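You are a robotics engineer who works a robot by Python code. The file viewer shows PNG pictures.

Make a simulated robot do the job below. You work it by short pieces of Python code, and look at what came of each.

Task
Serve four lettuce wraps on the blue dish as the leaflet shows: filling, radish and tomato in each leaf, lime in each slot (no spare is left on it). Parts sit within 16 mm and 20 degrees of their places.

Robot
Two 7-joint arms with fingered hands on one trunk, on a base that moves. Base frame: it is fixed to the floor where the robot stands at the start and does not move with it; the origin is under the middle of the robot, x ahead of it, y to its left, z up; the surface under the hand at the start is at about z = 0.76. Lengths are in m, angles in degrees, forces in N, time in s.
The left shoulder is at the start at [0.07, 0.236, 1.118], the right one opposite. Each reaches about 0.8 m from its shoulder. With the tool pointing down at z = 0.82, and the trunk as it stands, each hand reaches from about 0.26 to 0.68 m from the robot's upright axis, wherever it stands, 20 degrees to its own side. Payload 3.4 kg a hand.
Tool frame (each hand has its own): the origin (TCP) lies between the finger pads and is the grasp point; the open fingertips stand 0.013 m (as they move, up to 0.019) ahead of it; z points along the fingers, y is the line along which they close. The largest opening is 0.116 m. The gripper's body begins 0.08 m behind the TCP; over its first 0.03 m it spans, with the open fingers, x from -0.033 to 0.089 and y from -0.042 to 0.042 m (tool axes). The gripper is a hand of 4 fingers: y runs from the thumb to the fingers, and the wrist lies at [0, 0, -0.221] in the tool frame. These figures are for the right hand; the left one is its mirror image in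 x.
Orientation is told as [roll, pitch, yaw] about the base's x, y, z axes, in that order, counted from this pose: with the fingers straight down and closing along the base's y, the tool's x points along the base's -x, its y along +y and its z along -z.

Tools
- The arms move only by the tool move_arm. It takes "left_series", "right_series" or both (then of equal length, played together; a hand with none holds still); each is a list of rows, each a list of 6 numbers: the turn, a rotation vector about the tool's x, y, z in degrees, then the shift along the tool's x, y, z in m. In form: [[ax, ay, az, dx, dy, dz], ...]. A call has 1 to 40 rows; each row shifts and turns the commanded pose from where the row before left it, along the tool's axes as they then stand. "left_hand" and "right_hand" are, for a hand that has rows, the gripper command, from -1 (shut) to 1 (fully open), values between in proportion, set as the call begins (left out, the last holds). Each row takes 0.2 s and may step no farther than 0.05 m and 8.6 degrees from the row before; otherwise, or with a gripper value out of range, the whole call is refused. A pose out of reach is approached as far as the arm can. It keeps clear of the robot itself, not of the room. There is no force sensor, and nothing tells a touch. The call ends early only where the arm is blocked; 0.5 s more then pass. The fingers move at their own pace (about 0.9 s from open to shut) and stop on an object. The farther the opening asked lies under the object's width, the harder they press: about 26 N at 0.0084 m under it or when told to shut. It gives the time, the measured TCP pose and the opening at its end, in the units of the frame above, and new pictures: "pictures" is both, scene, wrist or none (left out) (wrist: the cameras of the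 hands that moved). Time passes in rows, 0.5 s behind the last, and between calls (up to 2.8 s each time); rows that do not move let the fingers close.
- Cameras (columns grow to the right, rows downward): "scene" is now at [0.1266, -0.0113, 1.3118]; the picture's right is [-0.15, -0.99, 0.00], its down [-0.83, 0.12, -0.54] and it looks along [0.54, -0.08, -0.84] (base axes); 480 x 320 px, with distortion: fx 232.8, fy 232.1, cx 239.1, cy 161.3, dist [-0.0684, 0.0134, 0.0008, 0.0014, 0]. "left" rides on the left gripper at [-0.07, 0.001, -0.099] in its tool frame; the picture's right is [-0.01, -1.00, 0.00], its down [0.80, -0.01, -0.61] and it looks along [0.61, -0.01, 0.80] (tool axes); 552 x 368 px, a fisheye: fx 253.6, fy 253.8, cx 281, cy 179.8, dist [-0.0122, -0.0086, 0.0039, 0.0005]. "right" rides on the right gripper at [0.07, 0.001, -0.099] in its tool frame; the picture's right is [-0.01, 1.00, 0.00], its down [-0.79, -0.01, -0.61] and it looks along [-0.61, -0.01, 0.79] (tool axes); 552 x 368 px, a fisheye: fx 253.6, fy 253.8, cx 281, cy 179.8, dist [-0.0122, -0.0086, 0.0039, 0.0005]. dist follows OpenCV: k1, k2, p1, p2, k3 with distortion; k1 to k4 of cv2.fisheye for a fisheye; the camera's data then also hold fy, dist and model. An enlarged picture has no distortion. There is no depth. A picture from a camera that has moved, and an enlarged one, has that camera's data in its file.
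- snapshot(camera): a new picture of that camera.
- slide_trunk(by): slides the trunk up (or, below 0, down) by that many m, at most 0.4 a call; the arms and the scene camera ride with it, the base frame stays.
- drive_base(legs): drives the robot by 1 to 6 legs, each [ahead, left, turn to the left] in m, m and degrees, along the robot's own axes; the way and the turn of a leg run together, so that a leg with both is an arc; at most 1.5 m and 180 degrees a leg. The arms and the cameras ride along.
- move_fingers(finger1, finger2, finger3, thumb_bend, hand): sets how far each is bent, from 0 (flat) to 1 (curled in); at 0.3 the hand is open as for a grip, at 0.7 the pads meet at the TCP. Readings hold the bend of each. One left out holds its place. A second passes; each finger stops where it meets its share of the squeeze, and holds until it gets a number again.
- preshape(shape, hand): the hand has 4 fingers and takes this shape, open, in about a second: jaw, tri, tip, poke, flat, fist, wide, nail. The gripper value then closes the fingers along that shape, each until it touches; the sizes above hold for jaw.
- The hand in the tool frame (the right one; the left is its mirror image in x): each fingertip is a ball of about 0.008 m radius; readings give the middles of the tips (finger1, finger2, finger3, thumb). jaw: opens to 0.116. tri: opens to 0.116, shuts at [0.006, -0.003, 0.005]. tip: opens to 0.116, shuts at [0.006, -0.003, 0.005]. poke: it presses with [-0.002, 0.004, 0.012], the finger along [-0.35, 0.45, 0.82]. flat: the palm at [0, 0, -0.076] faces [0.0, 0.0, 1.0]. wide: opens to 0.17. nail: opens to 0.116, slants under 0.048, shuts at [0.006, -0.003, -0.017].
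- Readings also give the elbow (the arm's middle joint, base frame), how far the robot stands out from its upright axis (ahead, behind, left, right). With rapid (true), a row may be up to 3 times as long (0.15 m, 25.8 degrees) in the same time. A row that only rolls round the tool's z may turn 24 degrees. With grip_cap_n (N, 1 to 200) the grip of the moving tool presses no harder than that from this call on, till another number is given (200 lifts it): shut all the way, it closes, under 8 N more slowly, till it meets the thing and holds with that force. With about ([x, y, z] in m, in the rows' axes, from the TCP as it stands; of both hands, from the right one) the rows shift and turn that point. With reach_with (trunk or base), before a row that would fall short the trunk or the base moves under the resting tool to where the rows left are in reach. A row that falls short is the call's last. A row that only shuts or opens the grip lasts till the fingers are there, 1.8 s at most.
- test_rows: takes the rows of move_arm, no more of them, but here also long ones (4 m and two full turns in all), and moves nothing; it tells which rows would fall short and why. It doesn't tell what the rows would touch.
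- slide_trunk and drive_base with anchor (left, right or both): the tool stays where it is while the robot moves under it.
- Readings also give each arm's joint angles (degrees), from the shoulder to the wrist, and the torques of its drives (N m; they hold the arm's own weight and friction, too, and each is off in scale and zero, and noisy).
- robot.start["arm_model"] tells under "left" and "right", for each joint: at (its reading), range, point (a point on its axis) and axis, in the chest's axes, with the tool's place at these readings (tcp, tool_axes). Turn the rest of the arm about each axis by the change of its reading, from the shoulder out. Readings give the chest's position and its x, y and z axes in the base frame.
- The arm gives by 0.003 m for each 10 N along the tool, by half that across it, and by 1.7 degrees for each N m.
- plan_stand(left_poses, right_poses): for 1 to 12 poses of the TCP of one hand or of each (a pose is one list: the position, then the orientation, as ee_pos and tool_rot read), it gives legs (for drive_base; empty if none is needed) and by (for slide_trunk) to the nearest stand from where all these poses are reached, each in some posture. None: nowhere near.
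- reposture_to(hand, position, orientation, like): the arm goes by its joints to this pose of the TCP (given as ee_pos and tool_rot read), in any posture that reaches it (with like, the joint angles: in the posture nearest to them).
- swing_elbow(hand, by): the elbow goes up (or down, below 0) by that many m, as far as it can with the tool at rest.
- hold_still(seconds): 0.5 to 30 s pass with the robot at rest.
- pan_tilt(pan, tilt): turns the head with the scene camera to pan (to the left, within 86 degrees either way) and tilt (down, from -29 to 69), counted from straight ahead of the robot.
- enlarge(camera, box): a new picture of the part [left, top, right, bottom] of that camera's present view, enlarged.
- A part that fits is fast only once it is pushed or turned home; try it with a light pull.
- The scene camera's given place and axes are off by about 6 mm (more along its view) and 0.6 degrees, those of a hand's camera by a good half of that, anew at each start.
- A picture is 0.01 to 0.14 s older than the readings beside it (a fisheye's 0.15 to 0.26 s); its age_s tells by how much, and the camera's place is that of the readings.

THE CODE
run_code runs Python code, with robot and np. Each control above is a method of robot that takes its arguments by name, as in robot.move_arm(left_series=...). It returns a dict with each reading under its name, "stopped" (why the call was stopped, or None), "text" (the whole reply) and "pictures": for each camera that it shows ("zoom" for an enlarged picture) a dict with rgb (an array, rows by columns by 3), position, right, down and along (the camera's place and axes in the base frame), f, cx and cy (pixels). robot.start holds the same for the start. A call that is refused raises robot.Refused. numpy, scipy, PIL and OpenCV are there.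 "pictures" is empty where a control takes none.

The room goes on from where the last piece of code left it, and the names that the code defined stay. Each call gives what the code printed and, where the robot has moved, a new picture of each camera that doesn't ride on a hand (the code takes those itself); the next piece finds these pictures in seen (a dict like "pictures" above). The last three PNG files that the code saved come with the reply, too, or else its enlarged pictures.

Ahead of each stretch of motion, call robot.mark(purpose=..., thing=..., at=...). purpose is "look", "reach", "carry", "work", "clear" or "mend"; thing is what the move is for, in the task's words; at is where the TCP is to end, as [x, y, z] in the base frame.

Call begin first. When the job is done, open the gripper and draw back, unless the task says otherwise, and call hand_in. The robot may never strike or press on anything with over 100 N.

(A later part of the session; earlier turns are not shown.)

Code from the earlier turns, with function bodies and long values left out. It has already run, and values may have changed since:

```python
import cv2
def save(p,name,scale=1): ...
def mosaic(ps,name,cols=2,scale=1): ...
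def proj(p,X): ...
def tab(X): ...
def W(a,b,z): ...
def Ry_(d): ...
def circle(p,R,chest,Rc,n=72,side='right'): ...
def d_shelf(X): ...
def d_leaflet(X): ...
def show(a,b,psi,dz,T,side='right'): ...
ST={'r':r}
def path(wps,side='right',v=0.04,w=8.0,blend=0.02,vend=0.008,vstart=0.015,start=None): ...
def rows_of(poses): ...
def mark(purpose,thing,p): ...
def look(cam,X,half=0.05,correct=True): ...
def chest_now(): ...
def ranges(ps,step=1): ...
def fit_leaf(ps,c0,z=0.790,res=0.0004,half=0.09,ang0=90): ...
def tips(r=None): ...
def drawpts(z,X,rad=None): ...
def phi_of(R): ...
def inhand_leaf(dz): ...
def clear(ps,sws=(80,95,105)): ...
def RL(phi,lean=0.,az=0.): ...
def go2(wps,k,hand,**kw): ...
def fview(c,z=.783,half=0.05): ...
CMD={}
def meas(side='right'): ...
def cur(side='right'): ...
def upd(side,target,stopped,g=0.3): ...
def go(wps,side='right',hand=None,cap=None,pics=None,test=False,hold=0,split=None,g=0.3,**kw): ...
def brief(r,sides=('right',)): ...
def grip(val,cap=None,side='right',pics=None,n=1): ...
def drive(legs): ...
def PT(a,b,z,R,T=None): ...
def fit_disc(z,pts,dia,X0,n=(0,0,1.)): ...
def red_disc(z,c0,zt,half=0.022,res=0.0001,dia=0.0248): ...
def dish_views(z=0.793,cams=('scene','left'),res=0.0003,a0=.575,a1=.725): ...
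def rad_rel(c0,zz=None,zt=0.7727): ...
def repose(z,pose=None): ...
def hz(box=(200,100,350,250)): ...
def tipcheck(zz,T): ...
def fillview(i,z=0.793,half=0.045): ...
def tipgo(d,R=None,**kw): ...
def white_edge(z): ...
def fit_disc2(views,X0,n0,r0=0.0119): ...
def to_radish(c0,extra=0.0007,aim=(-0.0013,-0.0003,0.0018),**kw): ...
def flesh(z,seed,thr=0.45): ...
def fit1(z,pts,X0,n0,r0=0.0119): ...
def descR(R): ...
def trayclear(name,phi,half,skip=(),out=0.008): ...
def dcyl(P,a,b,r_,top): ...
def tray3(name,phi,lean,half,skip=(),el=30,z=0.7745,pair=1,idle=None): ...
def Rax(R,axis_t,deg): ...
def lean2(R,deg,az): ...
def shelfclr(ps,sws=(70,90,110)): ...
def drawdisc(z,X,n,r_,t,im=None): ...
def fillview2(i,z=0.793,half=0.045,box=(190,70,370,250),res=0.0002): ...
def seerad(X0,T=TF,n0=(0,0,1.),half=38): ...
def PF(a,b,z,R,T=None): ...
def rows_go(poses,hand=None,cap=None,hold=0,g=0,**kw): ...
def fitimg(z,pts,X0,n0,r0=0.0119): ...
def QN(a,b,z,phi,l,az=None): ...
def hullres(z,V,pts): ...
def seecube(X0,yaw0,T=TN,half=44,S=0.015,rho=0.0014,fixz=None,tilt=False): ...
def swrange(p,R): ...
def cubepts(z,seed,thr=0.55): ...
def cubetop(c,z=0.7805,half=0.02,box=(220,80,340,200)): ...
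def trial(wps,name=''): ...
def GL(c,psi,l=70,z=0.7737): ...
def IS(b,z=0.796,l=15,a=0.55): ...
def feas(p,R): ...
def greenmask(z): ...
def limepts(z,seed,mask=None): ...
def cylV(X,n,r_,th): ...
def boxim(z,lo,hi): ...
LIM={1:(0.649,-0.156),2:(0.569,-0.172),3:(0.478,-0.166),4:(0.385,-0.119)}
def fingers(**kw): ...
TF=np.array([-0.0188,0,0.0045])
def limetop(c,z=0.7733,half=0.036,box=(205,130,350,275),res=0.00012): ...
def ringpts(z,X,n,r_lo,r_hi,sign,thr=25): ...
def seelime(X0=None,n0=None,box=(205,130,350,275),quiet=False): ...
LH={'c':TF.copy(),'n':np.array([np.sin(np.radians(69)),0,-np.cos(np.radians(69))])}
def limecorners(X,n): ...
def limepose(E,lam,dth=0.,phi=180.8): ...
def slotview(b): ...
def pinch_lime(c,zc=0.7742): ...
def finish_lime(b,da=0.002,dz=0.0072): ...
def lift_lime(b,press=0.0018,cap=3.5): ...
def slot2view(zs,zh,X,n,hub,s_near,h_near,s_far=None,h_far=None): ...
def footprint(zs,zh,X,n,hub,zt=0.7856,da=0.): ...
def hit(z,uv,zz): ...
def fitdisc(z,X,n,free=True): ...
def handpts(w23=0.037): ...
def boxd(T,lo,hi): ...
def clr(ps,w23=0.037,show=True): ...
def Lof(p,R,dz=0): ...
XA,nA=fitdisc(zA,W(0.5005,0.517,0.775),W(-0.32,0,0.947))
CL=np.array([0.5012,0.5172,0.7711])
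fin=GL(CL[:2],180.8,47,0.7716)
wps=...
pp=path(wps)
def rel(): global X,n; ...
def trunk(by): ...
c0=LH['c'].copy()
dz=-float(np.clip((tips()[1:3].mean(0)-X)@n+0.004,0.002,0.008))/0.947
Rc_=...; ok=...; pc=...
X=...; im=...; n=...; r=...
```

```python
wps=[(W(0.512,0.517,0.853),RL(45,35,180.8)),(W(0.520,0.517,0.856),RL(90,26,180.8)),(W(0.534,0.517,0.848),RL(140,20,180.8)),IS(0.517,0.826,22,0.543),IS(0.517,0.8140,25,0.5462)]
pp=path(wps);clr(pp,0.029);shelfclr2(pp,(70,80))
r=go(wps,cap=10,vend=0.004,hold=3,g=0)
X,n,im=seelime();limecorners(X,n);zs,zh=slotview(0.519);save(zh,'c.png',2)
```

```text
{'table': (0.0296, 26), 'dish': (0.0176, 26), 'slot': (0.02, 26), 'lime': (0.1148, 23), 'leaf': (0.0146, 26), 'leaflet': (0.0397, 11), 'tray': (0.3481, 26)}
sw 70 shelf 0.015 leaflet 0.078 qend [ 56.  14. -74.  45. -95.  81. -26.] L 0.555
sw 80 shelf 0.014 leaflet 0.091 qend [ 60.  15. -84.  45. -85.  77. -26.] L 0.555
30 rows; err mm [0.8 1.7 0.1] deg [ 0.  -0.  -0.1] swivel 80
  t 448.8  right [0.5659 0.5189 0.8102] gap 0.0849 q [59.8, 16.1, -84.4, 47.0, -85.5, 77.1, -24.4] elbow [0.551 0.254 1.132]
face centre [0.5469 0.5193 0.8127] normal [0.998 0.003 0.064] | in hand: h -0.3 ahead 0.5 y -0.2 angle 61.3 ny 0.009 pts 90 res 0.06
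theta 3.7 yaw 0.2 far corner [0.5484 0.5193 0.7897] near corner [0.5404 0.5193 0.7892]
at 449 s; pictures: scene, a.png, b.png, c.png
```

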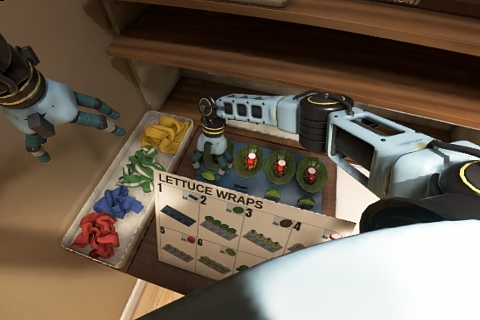

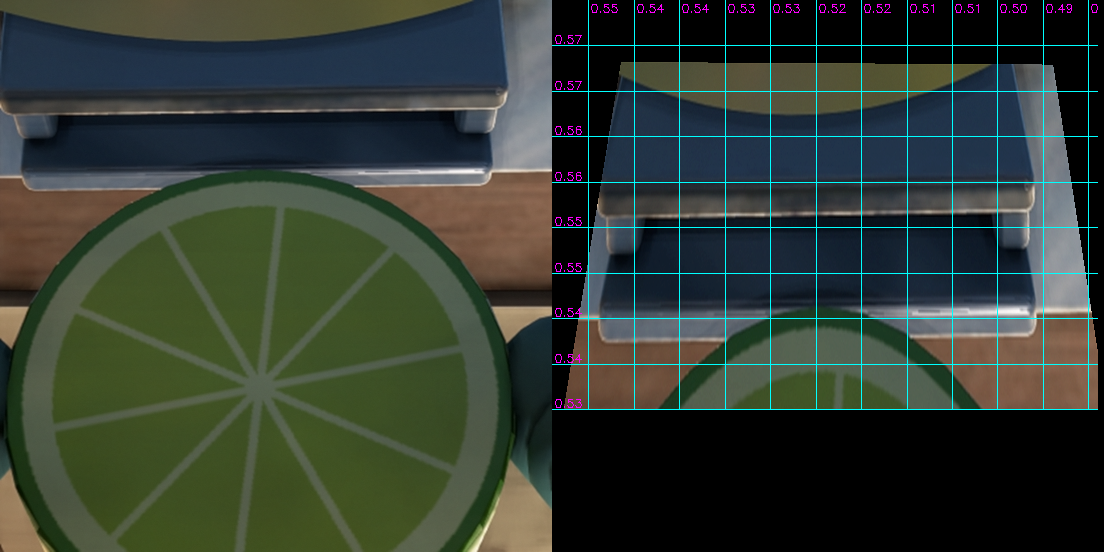

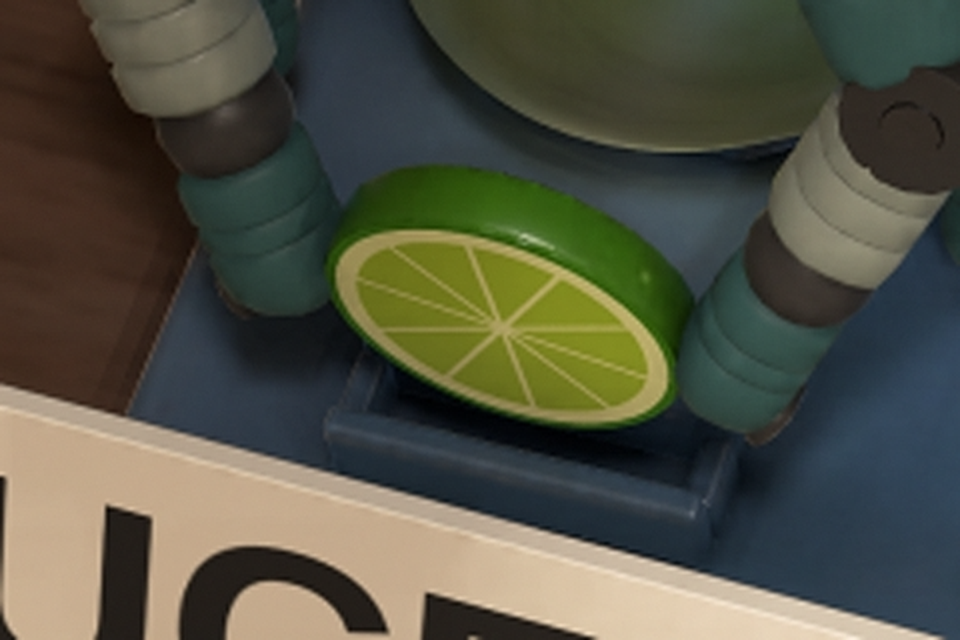

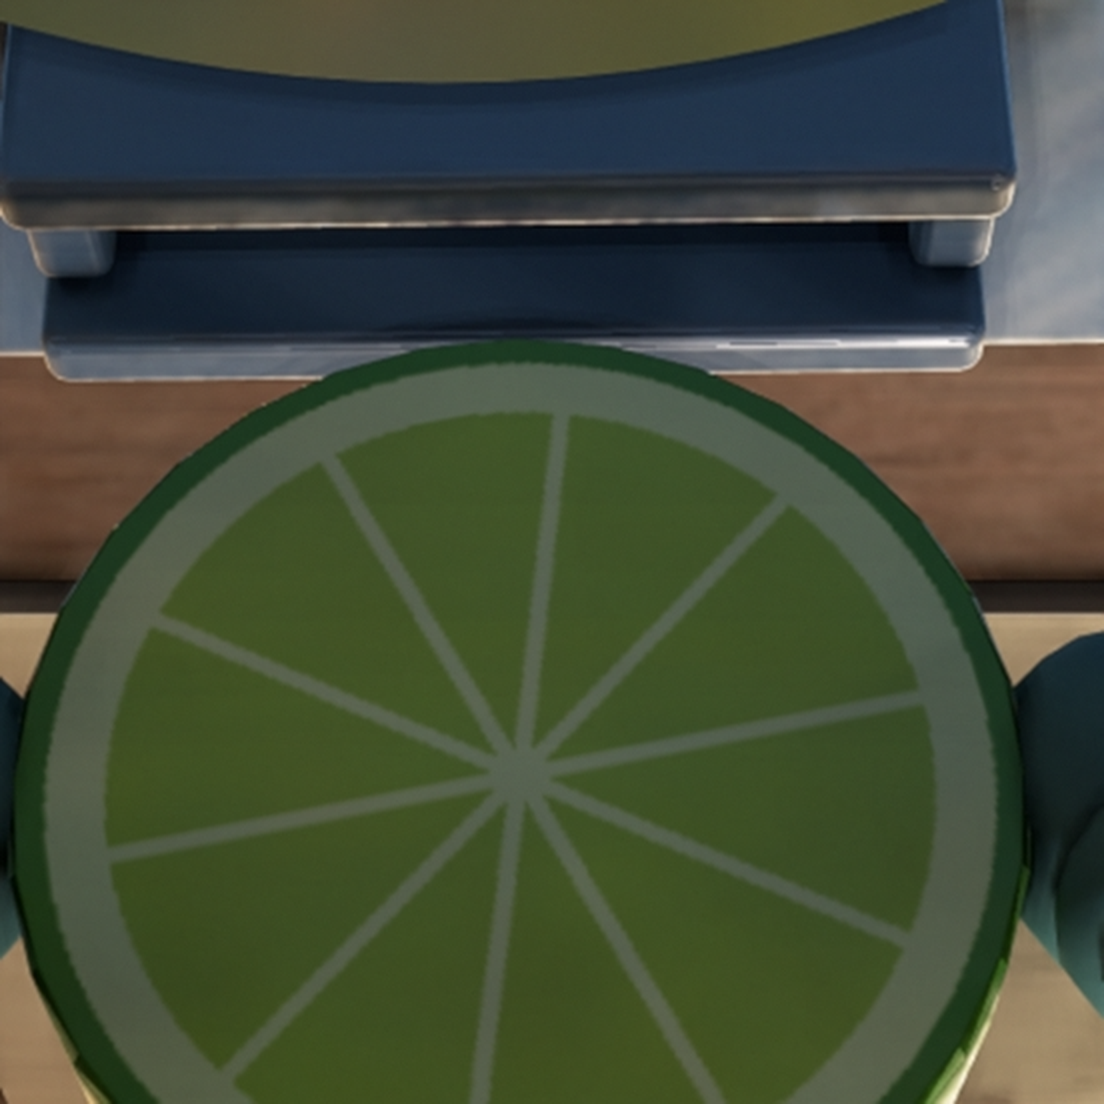

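```python
def three(b,a=0.546):
    zs=look('scene',W(a,b,0.797),0.028);zl=look('left',W(a,b,0.797),0.034);zh=hz((235,130,325,220));return zs,zl,zh
zs,zl,zh=three(0.519)
save(zs,'a.png',3);save(zl,'b.png',2);print(tab(zs['position']),tab(zl['position']),tab(zh['position']),zs['f'],zl['f'],zh['f'])
```

```text
[0.2422 0.3297 1.453 ] [0.4411 0.704  1.2581] [0.6719 0.5174 0.8697] 3082.2 2059.2 1519.3
at 449 s; pictures: a.png, b.png
```

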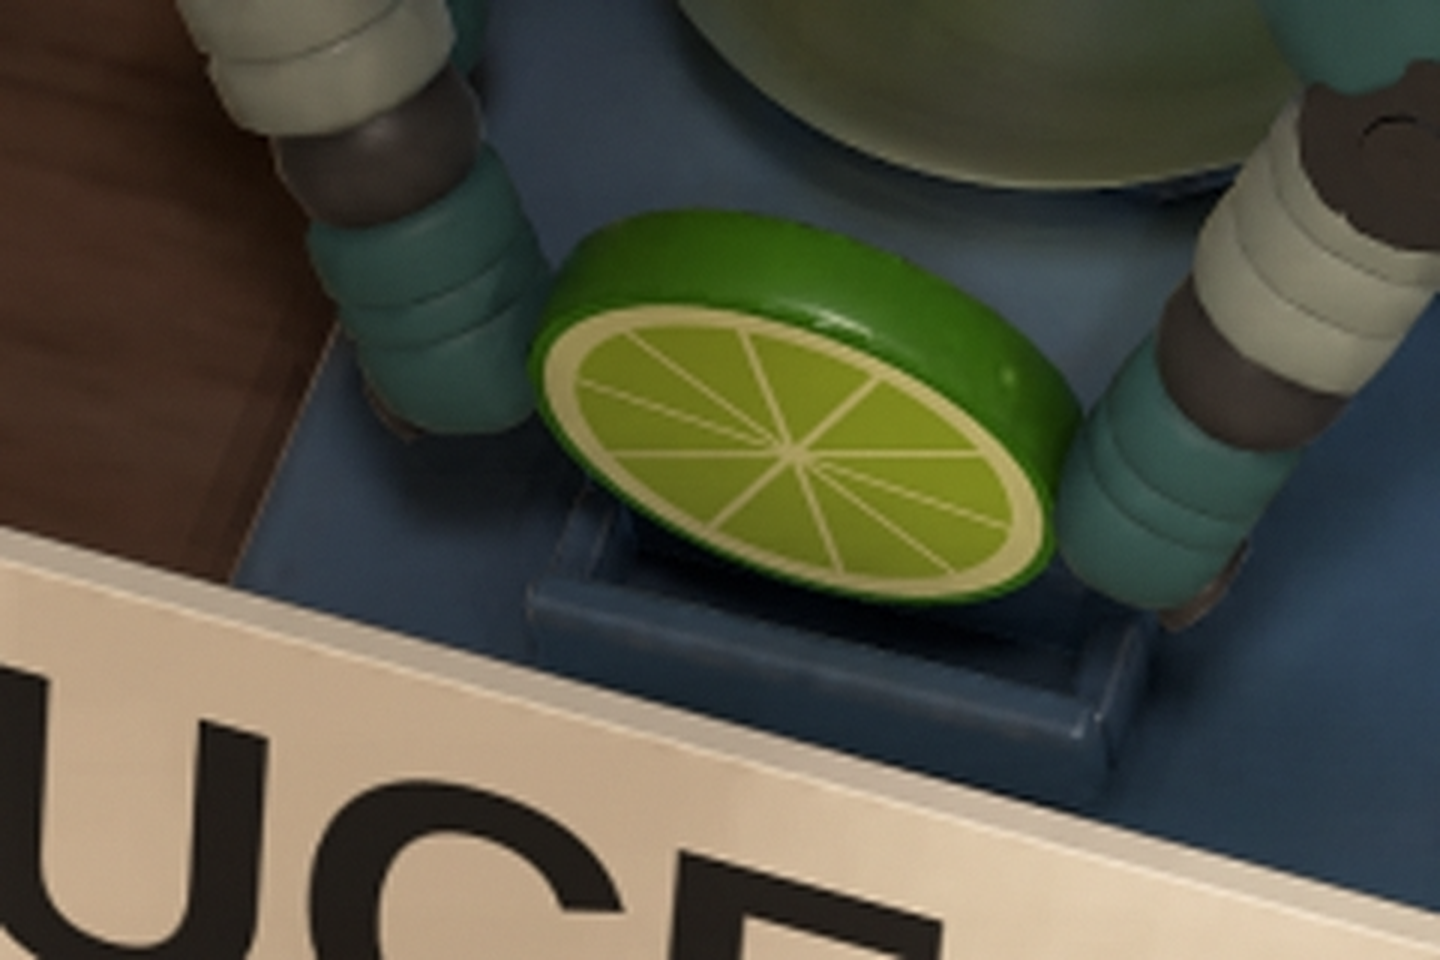

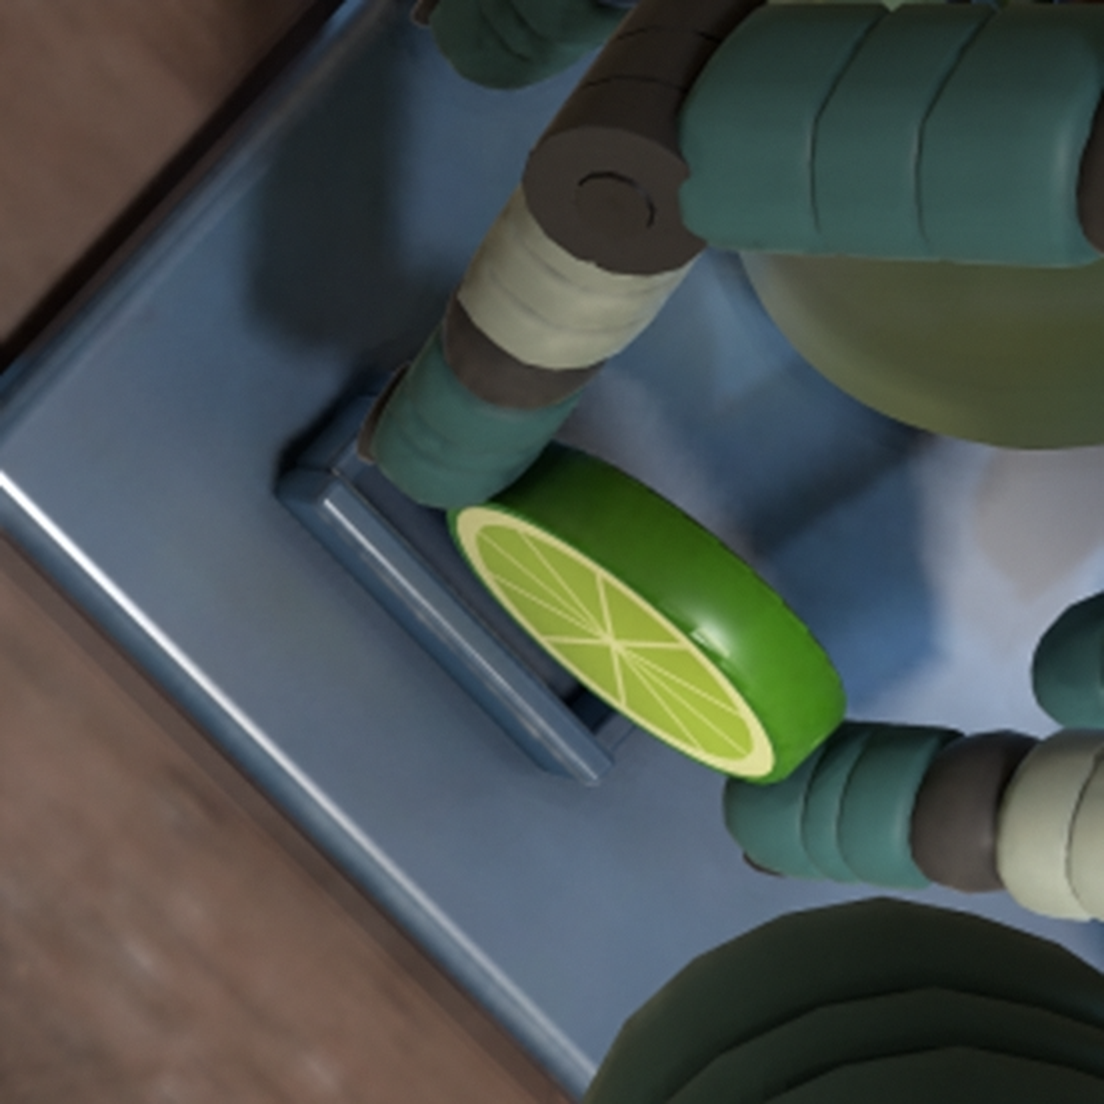

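```python
def rect(z,a0,b0,da=(-0.014,0.020),db=0.034,res=0.00006,zt=0.7854,gain=1.0):
    A=np.arange(da[1],da[0],-res);B=np.arange(db,-db,-res*2)
    AA,BB=np.meshgrid(A,B,indexing='ij');P=np.stack([a0+AA-0.0145*BB,b0+BB,np.full_like(AA,zt)],-1).reshape(-1,3)
    Xw=P[:,0:1]*W(1,0,0)+P[:,1:2]*W(0,1,0)+P[:,2:3]*W(0,0,1)
    uv=proj(z,Xw).reshape(AA.shape+(2,)).astype(np.float32)
    im=cv2.remap(np.asarray(z['rgb']),uv[...,0],uv[...,1],cv2.INTER_CUBIC);im=(255*np.clip((im/255.)**0.75*gain,0,1)).astype(np.uint8).copy()
    for k in range(int(np.ceil(da[0]*1000)),int(da[1]*1000)+1):
        y=int(round((da[1]-k*1e-3)/res));L=14 if k%2==0 else 7
        for x0 in (0,im.shape[1]//2-7,im.shape[1]-14): cv2.line(im,(x0,y),(x0+L,y),(255,0,255),1)
        if k%2==0: cv2.putText(im,str(k),(16,y+4),cv2.FONT_HERSHEY_SIMPLEX,0.4,(255,255,0),1)
    t=tab(z['position']);print('t=%.3f'%((a0-t[0])/(t[2]-zt)));return im
print(W(0,0,0))
def three_r(b,a=0.546):
    zs,zl,zh=three(b,a);ims=[rect(zs,a,b,gain=1.3),rect(zl,a,b),rect(zh,a,b,da=(-0.020,0.014))];mosaic(ims,'a.png');return zs,zl,zh,ims
zs,zl,zh,ims=three_r(0.519)
```

```text
[0. 0. 0.]
t=0.455
t=0.222
t=-1.494
at 449 s; pictures: a.png
```

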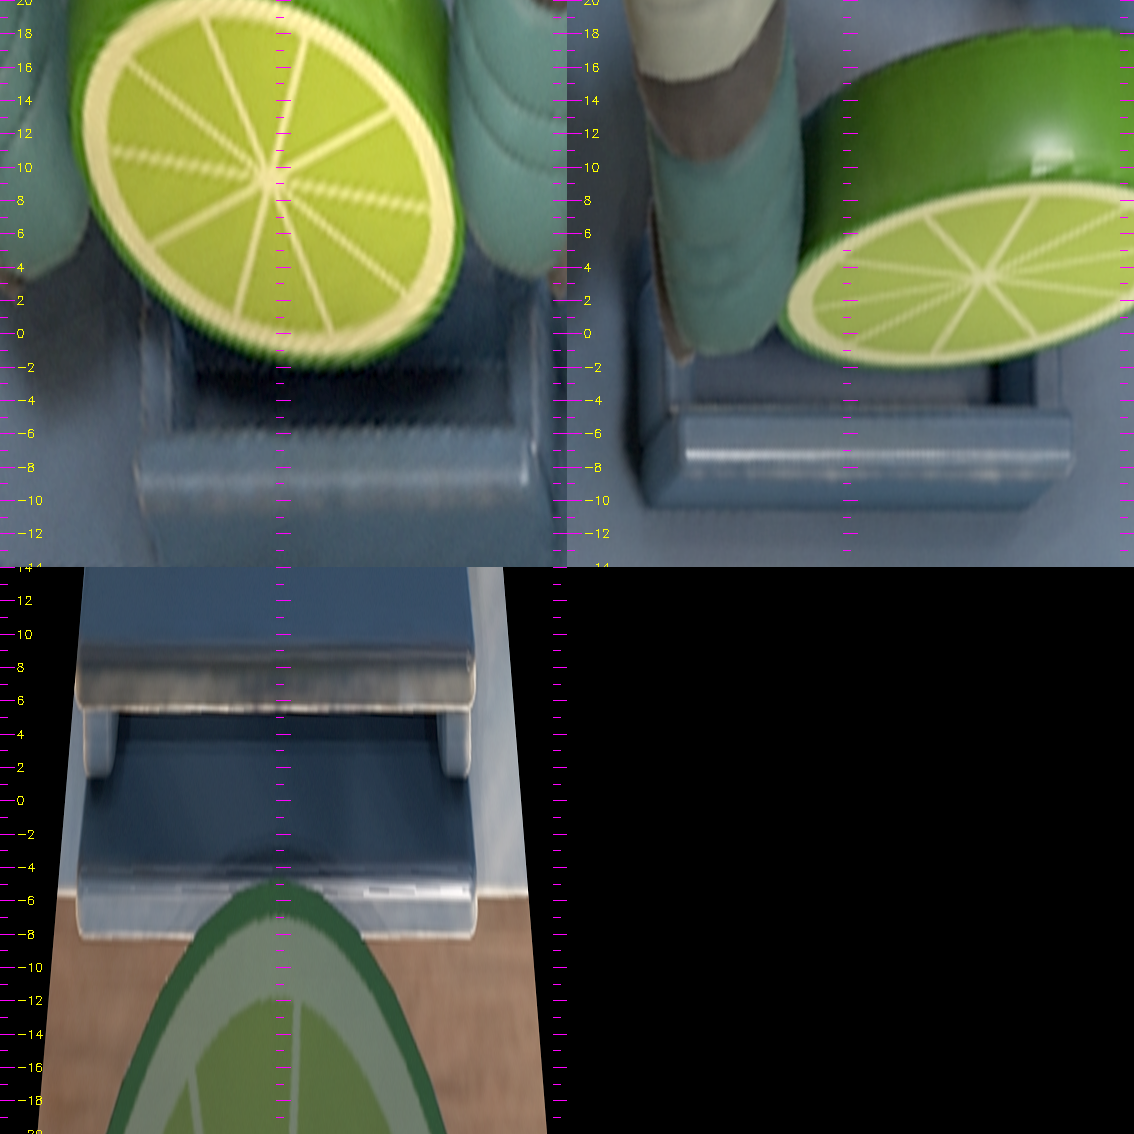

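```python
r=trunk(-0.004)
X,n,im=seelime();limecorners(X,n);zs,zl,zh,ims=three_r(0.519)
```

```text
t 449.4  right [0.5661 0.5181 0.8052] gap 0.0849 q [59.6, 15.9, -84.2, 46.5, -85.7, 77.1, -24.7] elbow [0.552 0.257 1.131]
face centre [0.5472 0.5185 0.8077] normal [0.997 0.003 0.065] | in hand: h -0.3 ahead 0.5 y -0.2 angle 61.4 ny 0.009 pts 90 res 0.04
theta 3.7 yaw 0.2 far corner [0.5487 0.5185 0.7847] near corner [0.5407 0.5184 0.7842]
t=0.457
t=0.222
t=-1.586
at 449 s; pictures: scene, a.png
```

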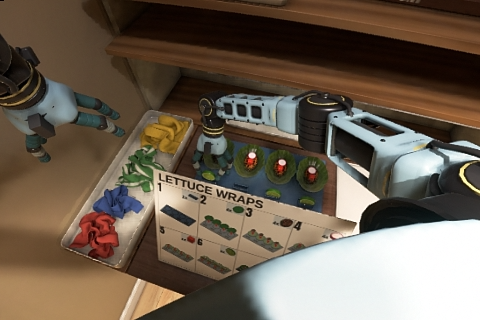

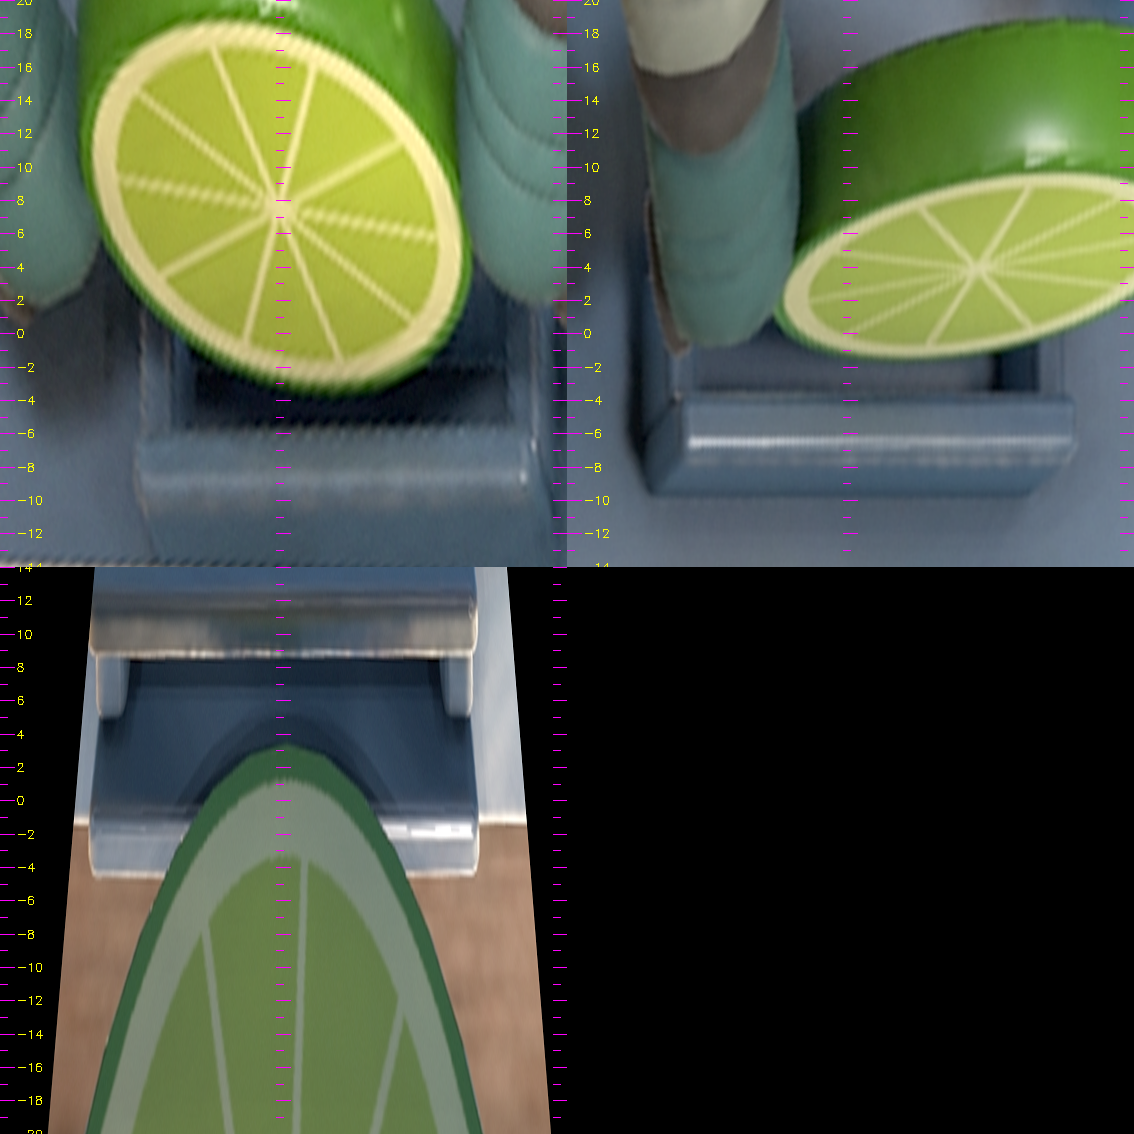

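```python
def settle(s=0.5): ST['r']=robot.hold_still(seconds=s)
settle();X,n,im=seelime();limecorners(X,n);zs,zl,zh,ims=three_r(0.519)
```

```text
face centre [0.5473 0.5182 0.8078] normal [0.997 0.002 0.067] | in hand: h -0.3 ahead 0.5 y -0.2 angle 61.3 ny 0.010 pts 90 res 0.05
theta 3.8 yaw 0.1 far corner [0.5488 0.5182 0.7849] near corner [0.5409 0.5182 0.7844]
t=0.457
t=0.223
t=-1.584
at 450 s; pictures: scene, a.png
```

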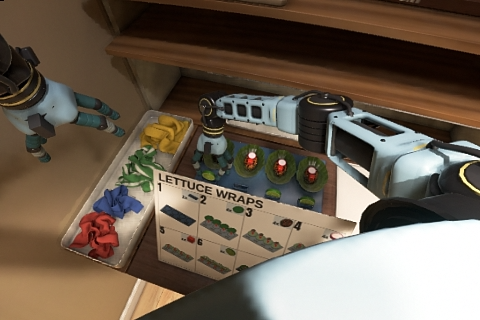

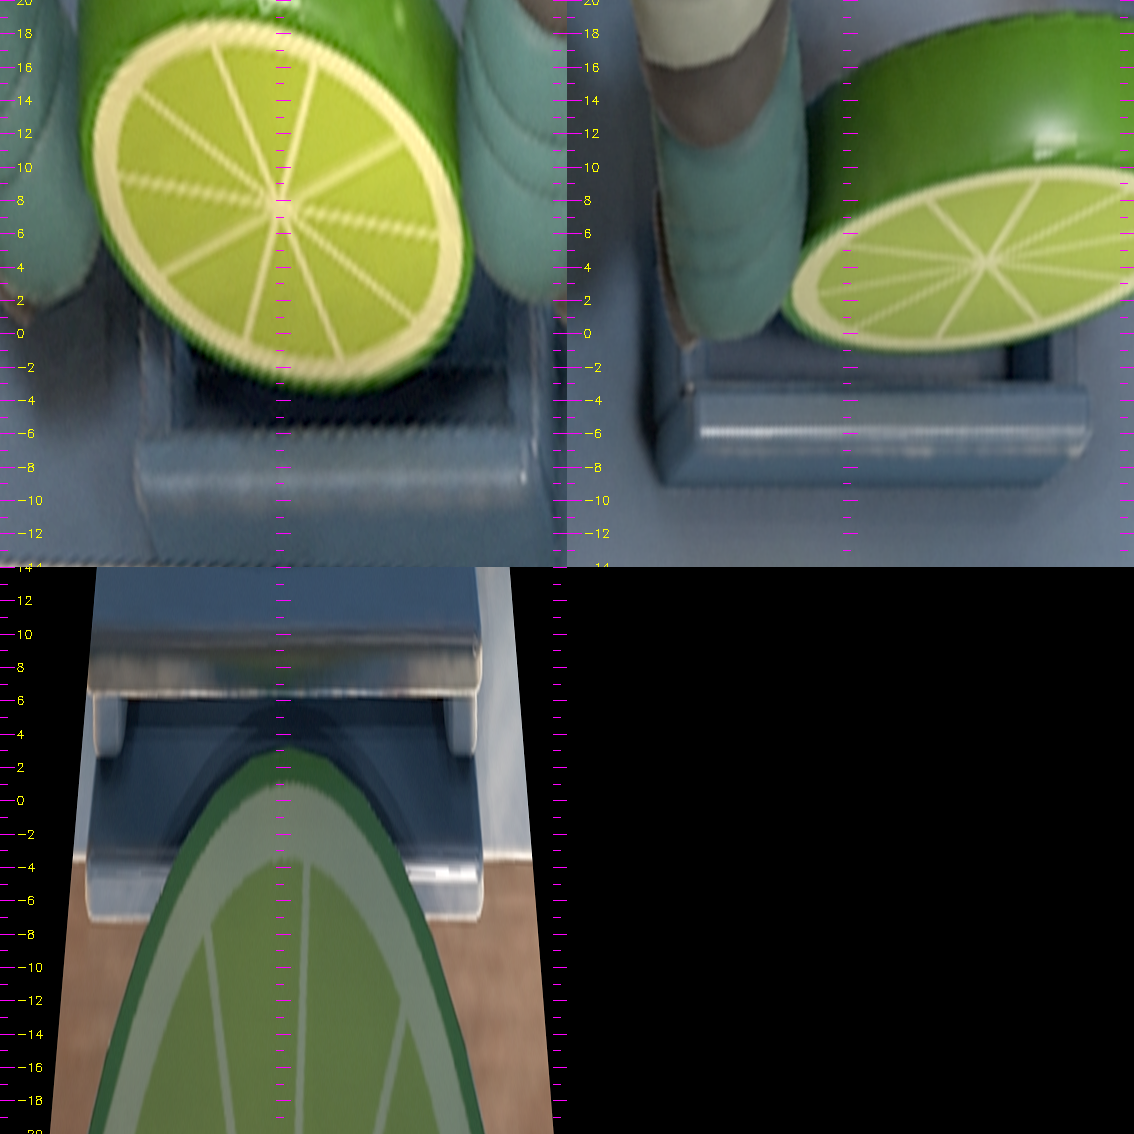

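```python
r=trunk(-0.0022);settle();X,n,im=seelime();limecorners(X,n);zs,zl,zh,ims=three_r(0.519)
```

```text
t 450.6  right [0.5652 0.5179 0.8039] gap 0.0849 q [59.6, 16.3, -84.1, 47.3, -85.9, 77.1, -24.2] elbow [0.554 0.256 1.126]
face centre [0.5461 0.5182 0.8064] normal [0.997 0.004 0.07 ] | in hand: h -0.2 ahead 0.6 y -0.2 angle 61.1 ny 0.008 pts 90 res 0.02
theta 4.0 yaw 0.2 far corner [0.5477 0.5182 0.7835] near corner [0.5398 0.5182 0.7829]
t=0.458
t=0.223
t=-1.598
at 451 s; pictures: scene, a.png
```

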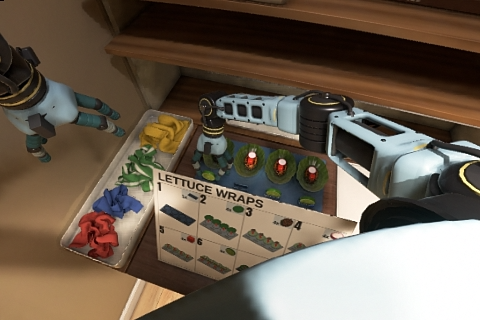

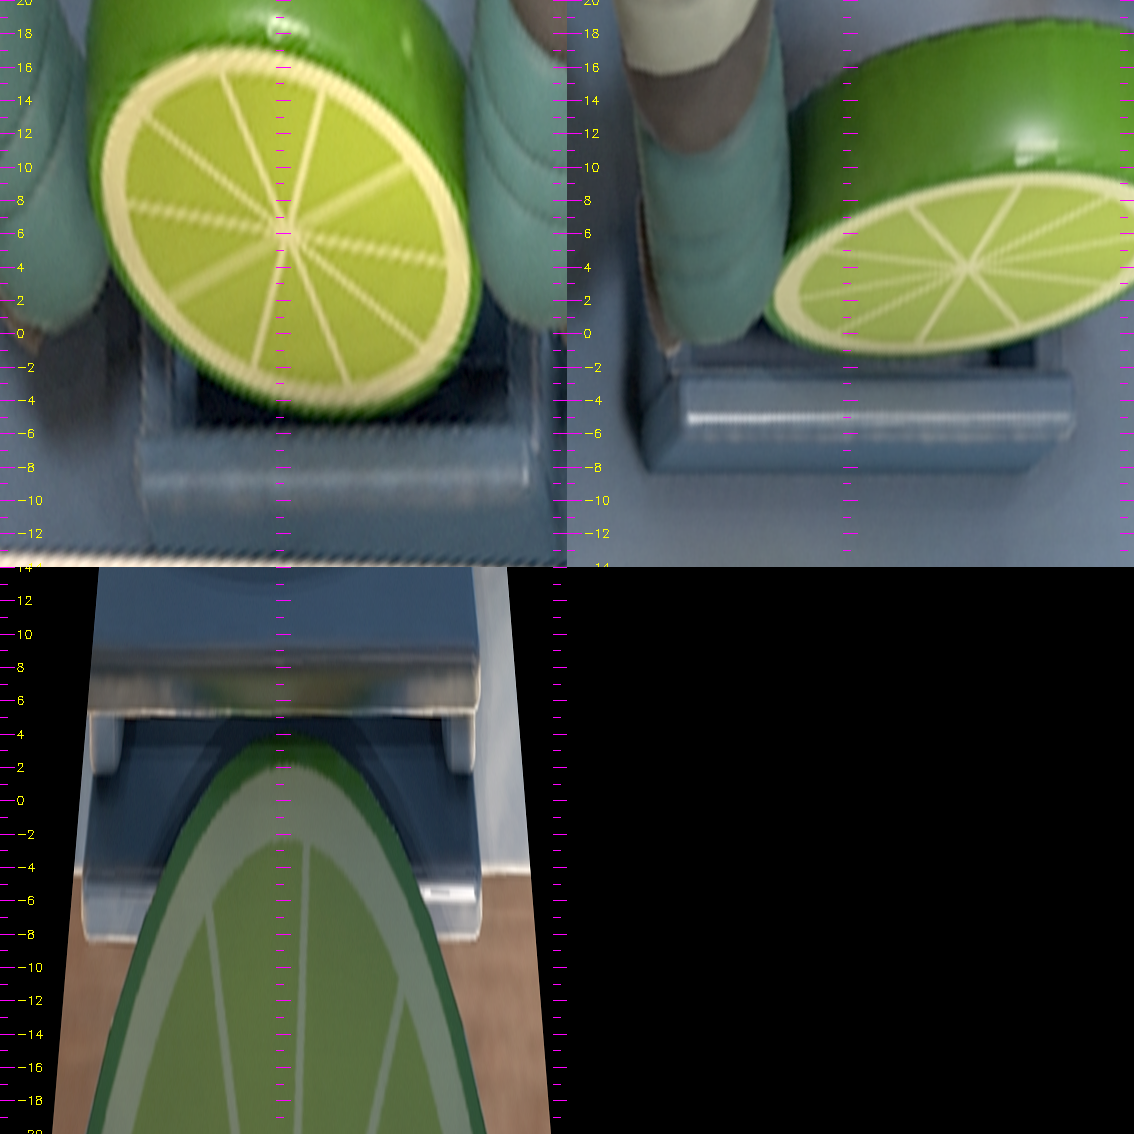

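```python
r=trunk(-0.0035);settle();X,n,im=seelime();limecorners(X,n);zs,zl,zh,ims=three_r(0.519);print(tab(tips()).round(4))
```

```text
t 451.8  right [0.5663 0.5174 0.8007] gap 0.0849 q [59.8, 16.0, -84.8, 46.7, -85.2, 76.8, -24.6] elbow [0.551 0.259 1.126]
face centre [0.5474 0.5176 0.803 ] normal [0.998 0.004 0.064] | in hand: h -0.3 ahead 0.5 y -0.2 angle 61.4 ny 0.008 pts 76 res 0.08
theta 3.7 yaw 0.2 far corner [0.5489 0.5176 0.7801] near corner [0.5409 0.5176 0.7796]
t=0.460
t=0.223
t=-1.687
[[0.582  0.4672 0.7889]
 [0.5476 0.4894 0.8041]
 [0.5465 0.5454 0.803 ]
 [0.5808 0.5672 0.7891]]
at 452 s; pictures: scene, a.png
```

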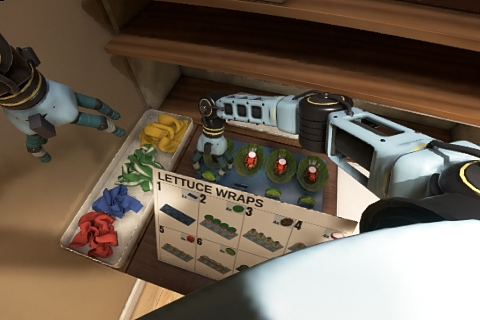

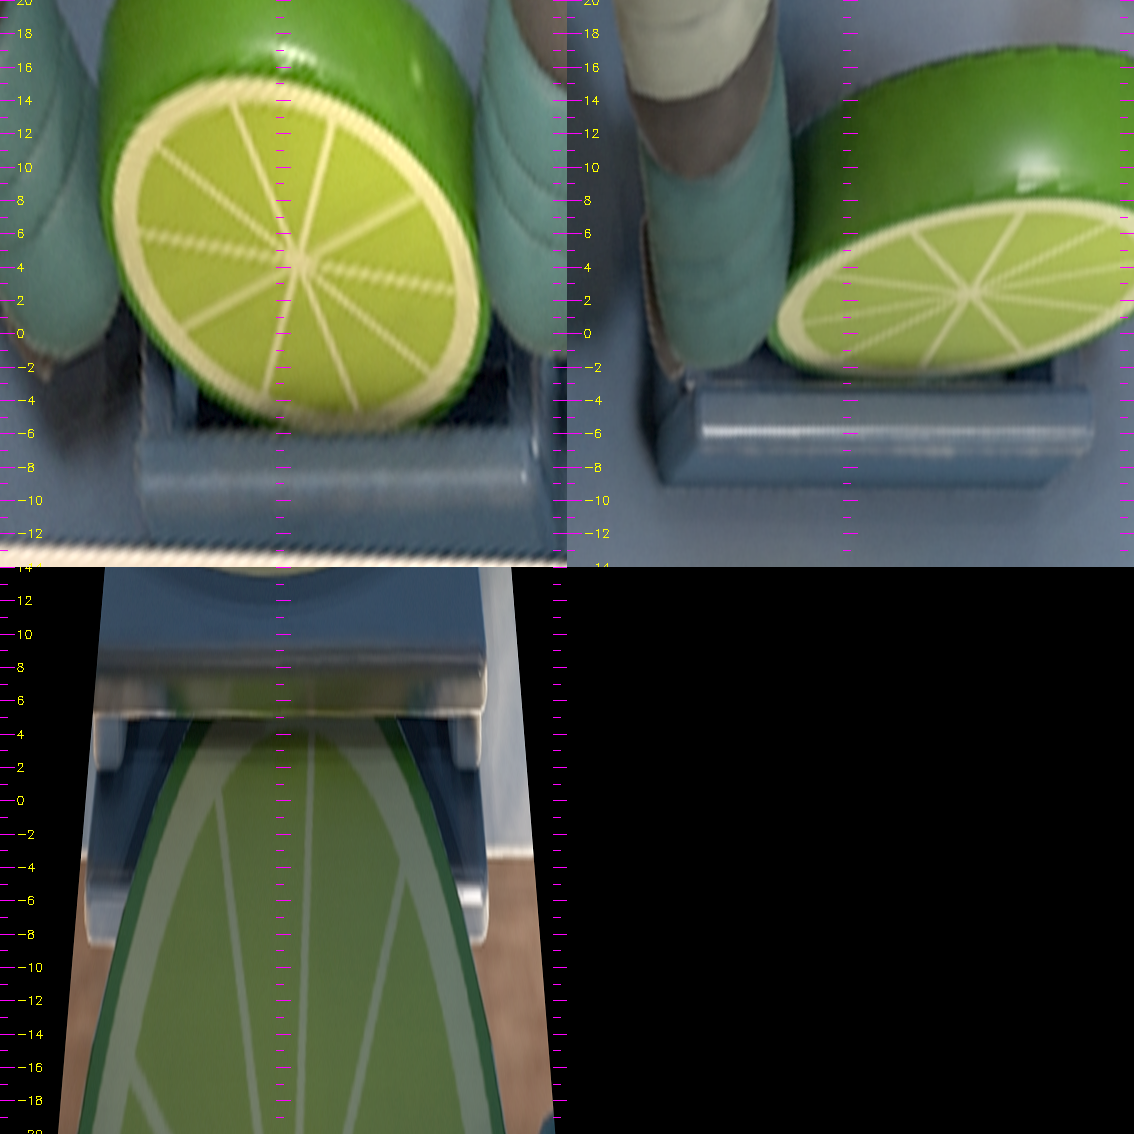

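```python
r=trunk(-0.006);print(tab(tips()).round(4),r['right_joint torques'])
mark('clear','lime',cur()[0]+[0,0,0.04])
r=fingers(finger2=0.505,finger3=0.505)
p,R=meas();X,n,im=seelime(p+R@TF+W(-0.0005,0,-0.003),W(1,0.014,0.03));limecorners(X,n);zs,zl,zh,ims=three_r(0.519);mosaic([zs,zl,zh],'b.png')
```

```text
t 453.0  right [0.5661 0.5169 0.7948] gap 0.0849 q [59.7, 16.1, -84.4, 46.9, -85.6, 77.0, -24.5] elbow [0.553 0.257 1.119]
[[0.5817 0.4668 0.7831]
 [0.5473 0.489  0.7983]
 [0.5463 0.545  0.7972]
 [0.5806 0.5668 0.7833]] [13.69, -0.97, 4.28, 1.76, 0.44, 0.03, -0.02]
t 453.8  fingers [0.41, 0.5, 0.5, 0.42] [[0.0185, 0.0502, 0.0043], [-0.0193, 0.0368, 0.0057], [-0.0188, -0.0368, 0.0048], [0.0185, -0.0498, 0.0041]] 0.0849
face centre [0.5496 0.5188 0.7956] normal [1.    0.01  0.015] | in hand: h -3.3 ahead 2.4 y -2.2 angle 64.2 ny 0.002 pts 59 res 0.11
theta 0.9 yaw 0.6 far corner [0.5499 0.5188 0.7726] near corner [0.5419 0.5187 0.7725]
t=0.465
t=0.230
t=-1.822
at 454 s; pictures: scene, a.png, b.png
```

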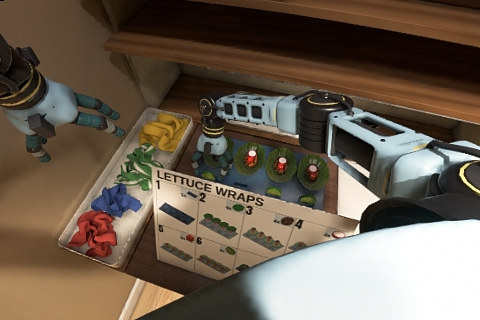

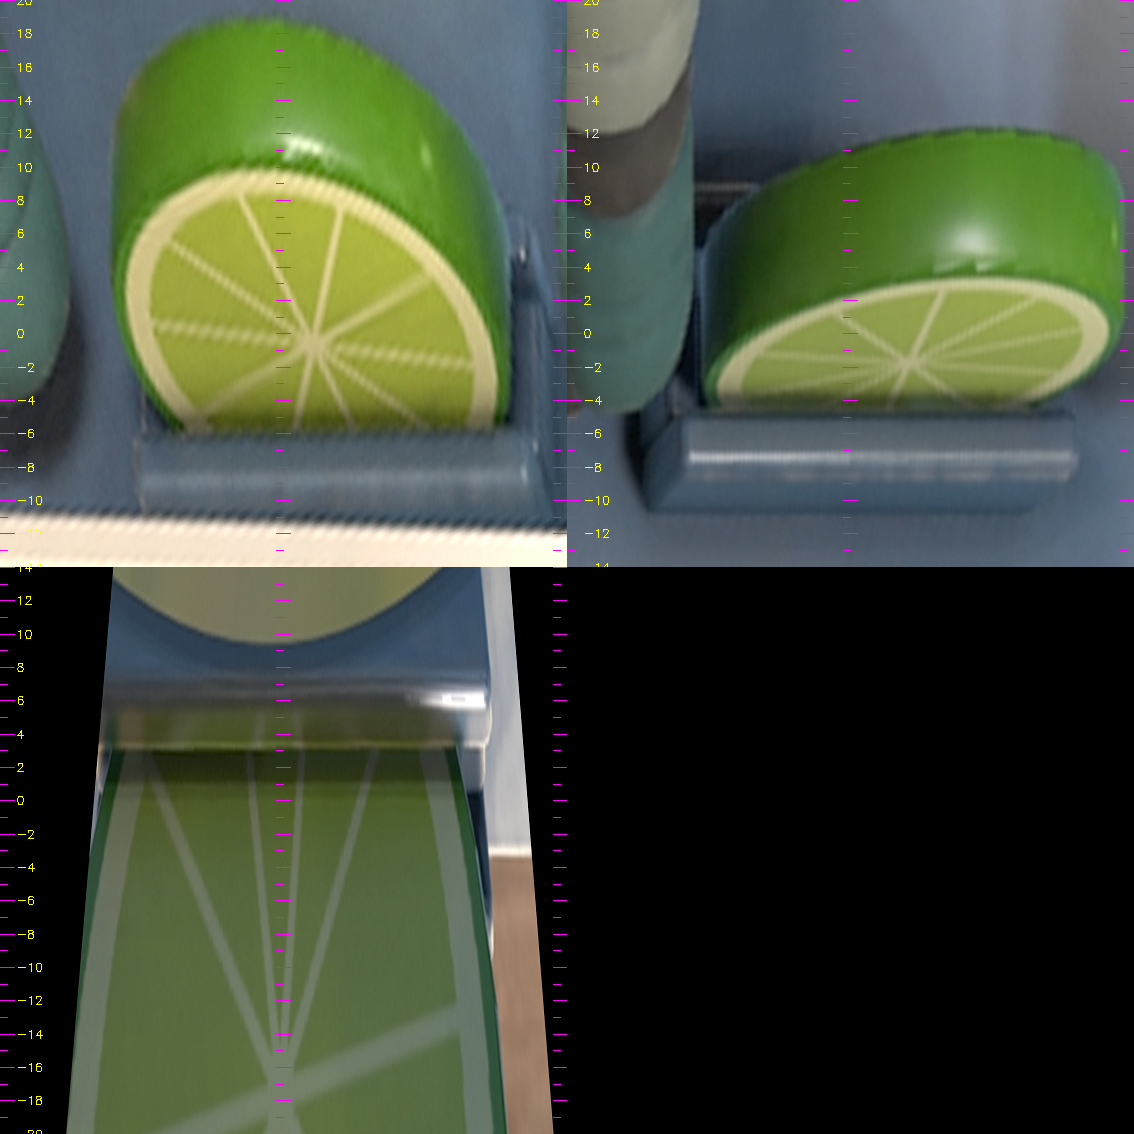

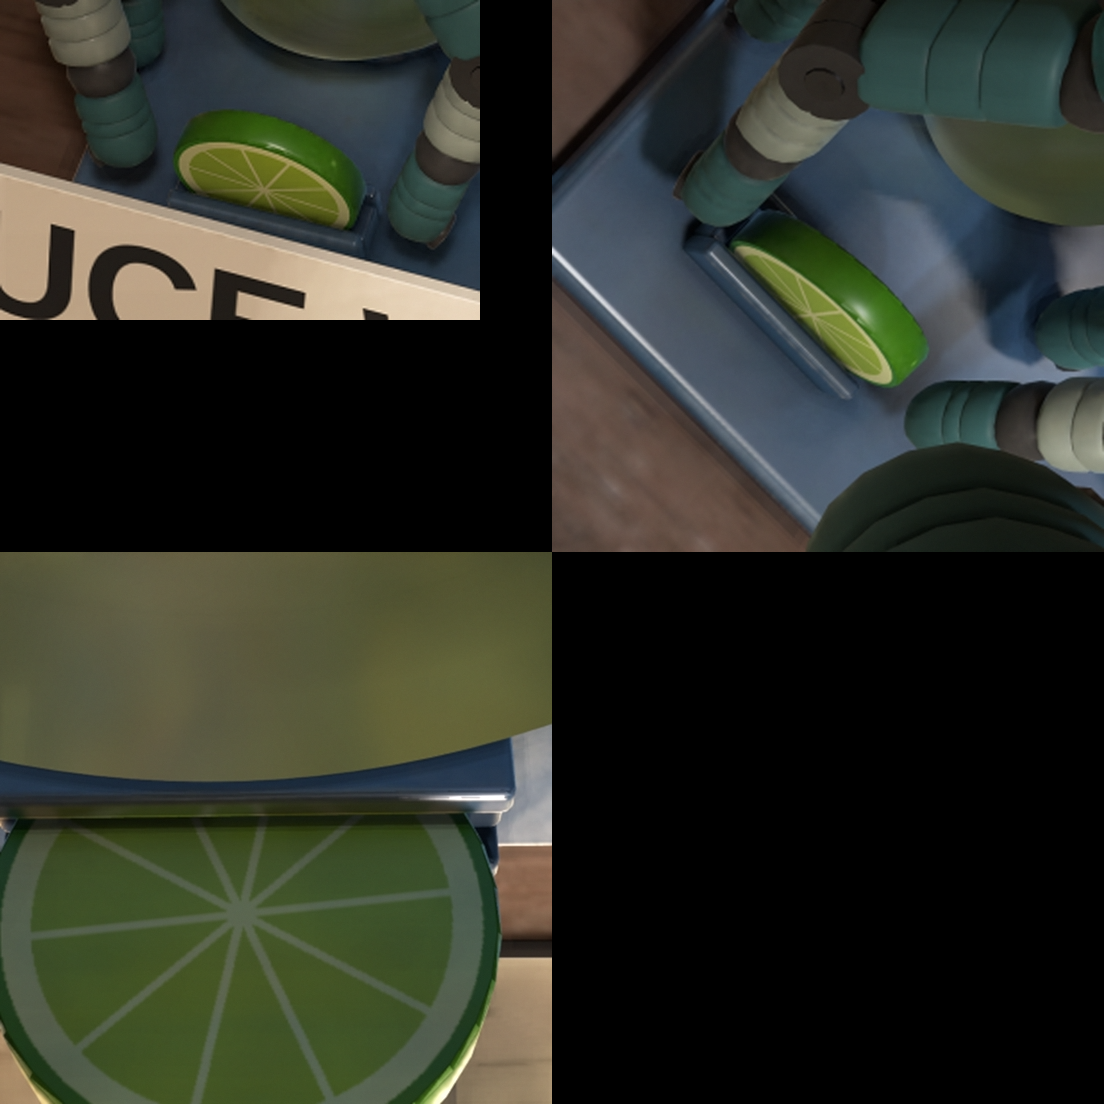

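```python
FULL=[0,2,3];print(LIM)
z1=look('scene',W(0.648,-0.154,0.773),0.07);z2=look('left',W(0.648,-0.154,0.773),0.07);mosaic([z1,z2],'a.png')
psi=-90;c=LIM[1]
pc,Rc_=cur();st=(pc+[0,0,0.0157],Rc_)
wps=[IS(0.517,0.838,17,0.546),IS(0.42,0.845,12,0.552),PF(0.565,0.20,0.845,RL(174,11,205),TF),PF(0.555,0.08,0.84,RL(150,12,-130),TF),PF(c[0],c[1]+0.025,0.808,RL(psi+182,63,psi),TF),GL(c,psi,69,0.785)]
pp=path(wps,start=st);print(len(pp));clr(pp);shelfclr2(pp,(60,80,100),0.0157)
```

```text
{1: (0.649, -0.156), 2: (0.567, -0.1672), 3: (0.4803, -0.1653), 4: (0.3855, -0.119)}
27
{'table': (0.0165, 26), 'dish': (0.0176, 0), 'slot': (0.0214, 0), 'lime': (0.0079, 0), 'leaf': (0.0146, 0), 'leaflet': (0.0912, 0), 'tray': (0.011, 26)}
sw 60 shelf 0.013 leaflet 0.068 qend [-20.  31.  14.  71. 155.  93.  31.] L 0.502
sw 80 shelf 0.013 leaflet 0.096 qend [-22.  43.  -0.  71. 172.  97.  42.] L 0.502
sw 100 shelf 0.012 leaflet 0.116 qend [ -19.   55.  -18.   71. -170.   96.   53.] L 0.502
at 454 s; pictures: a.png
```

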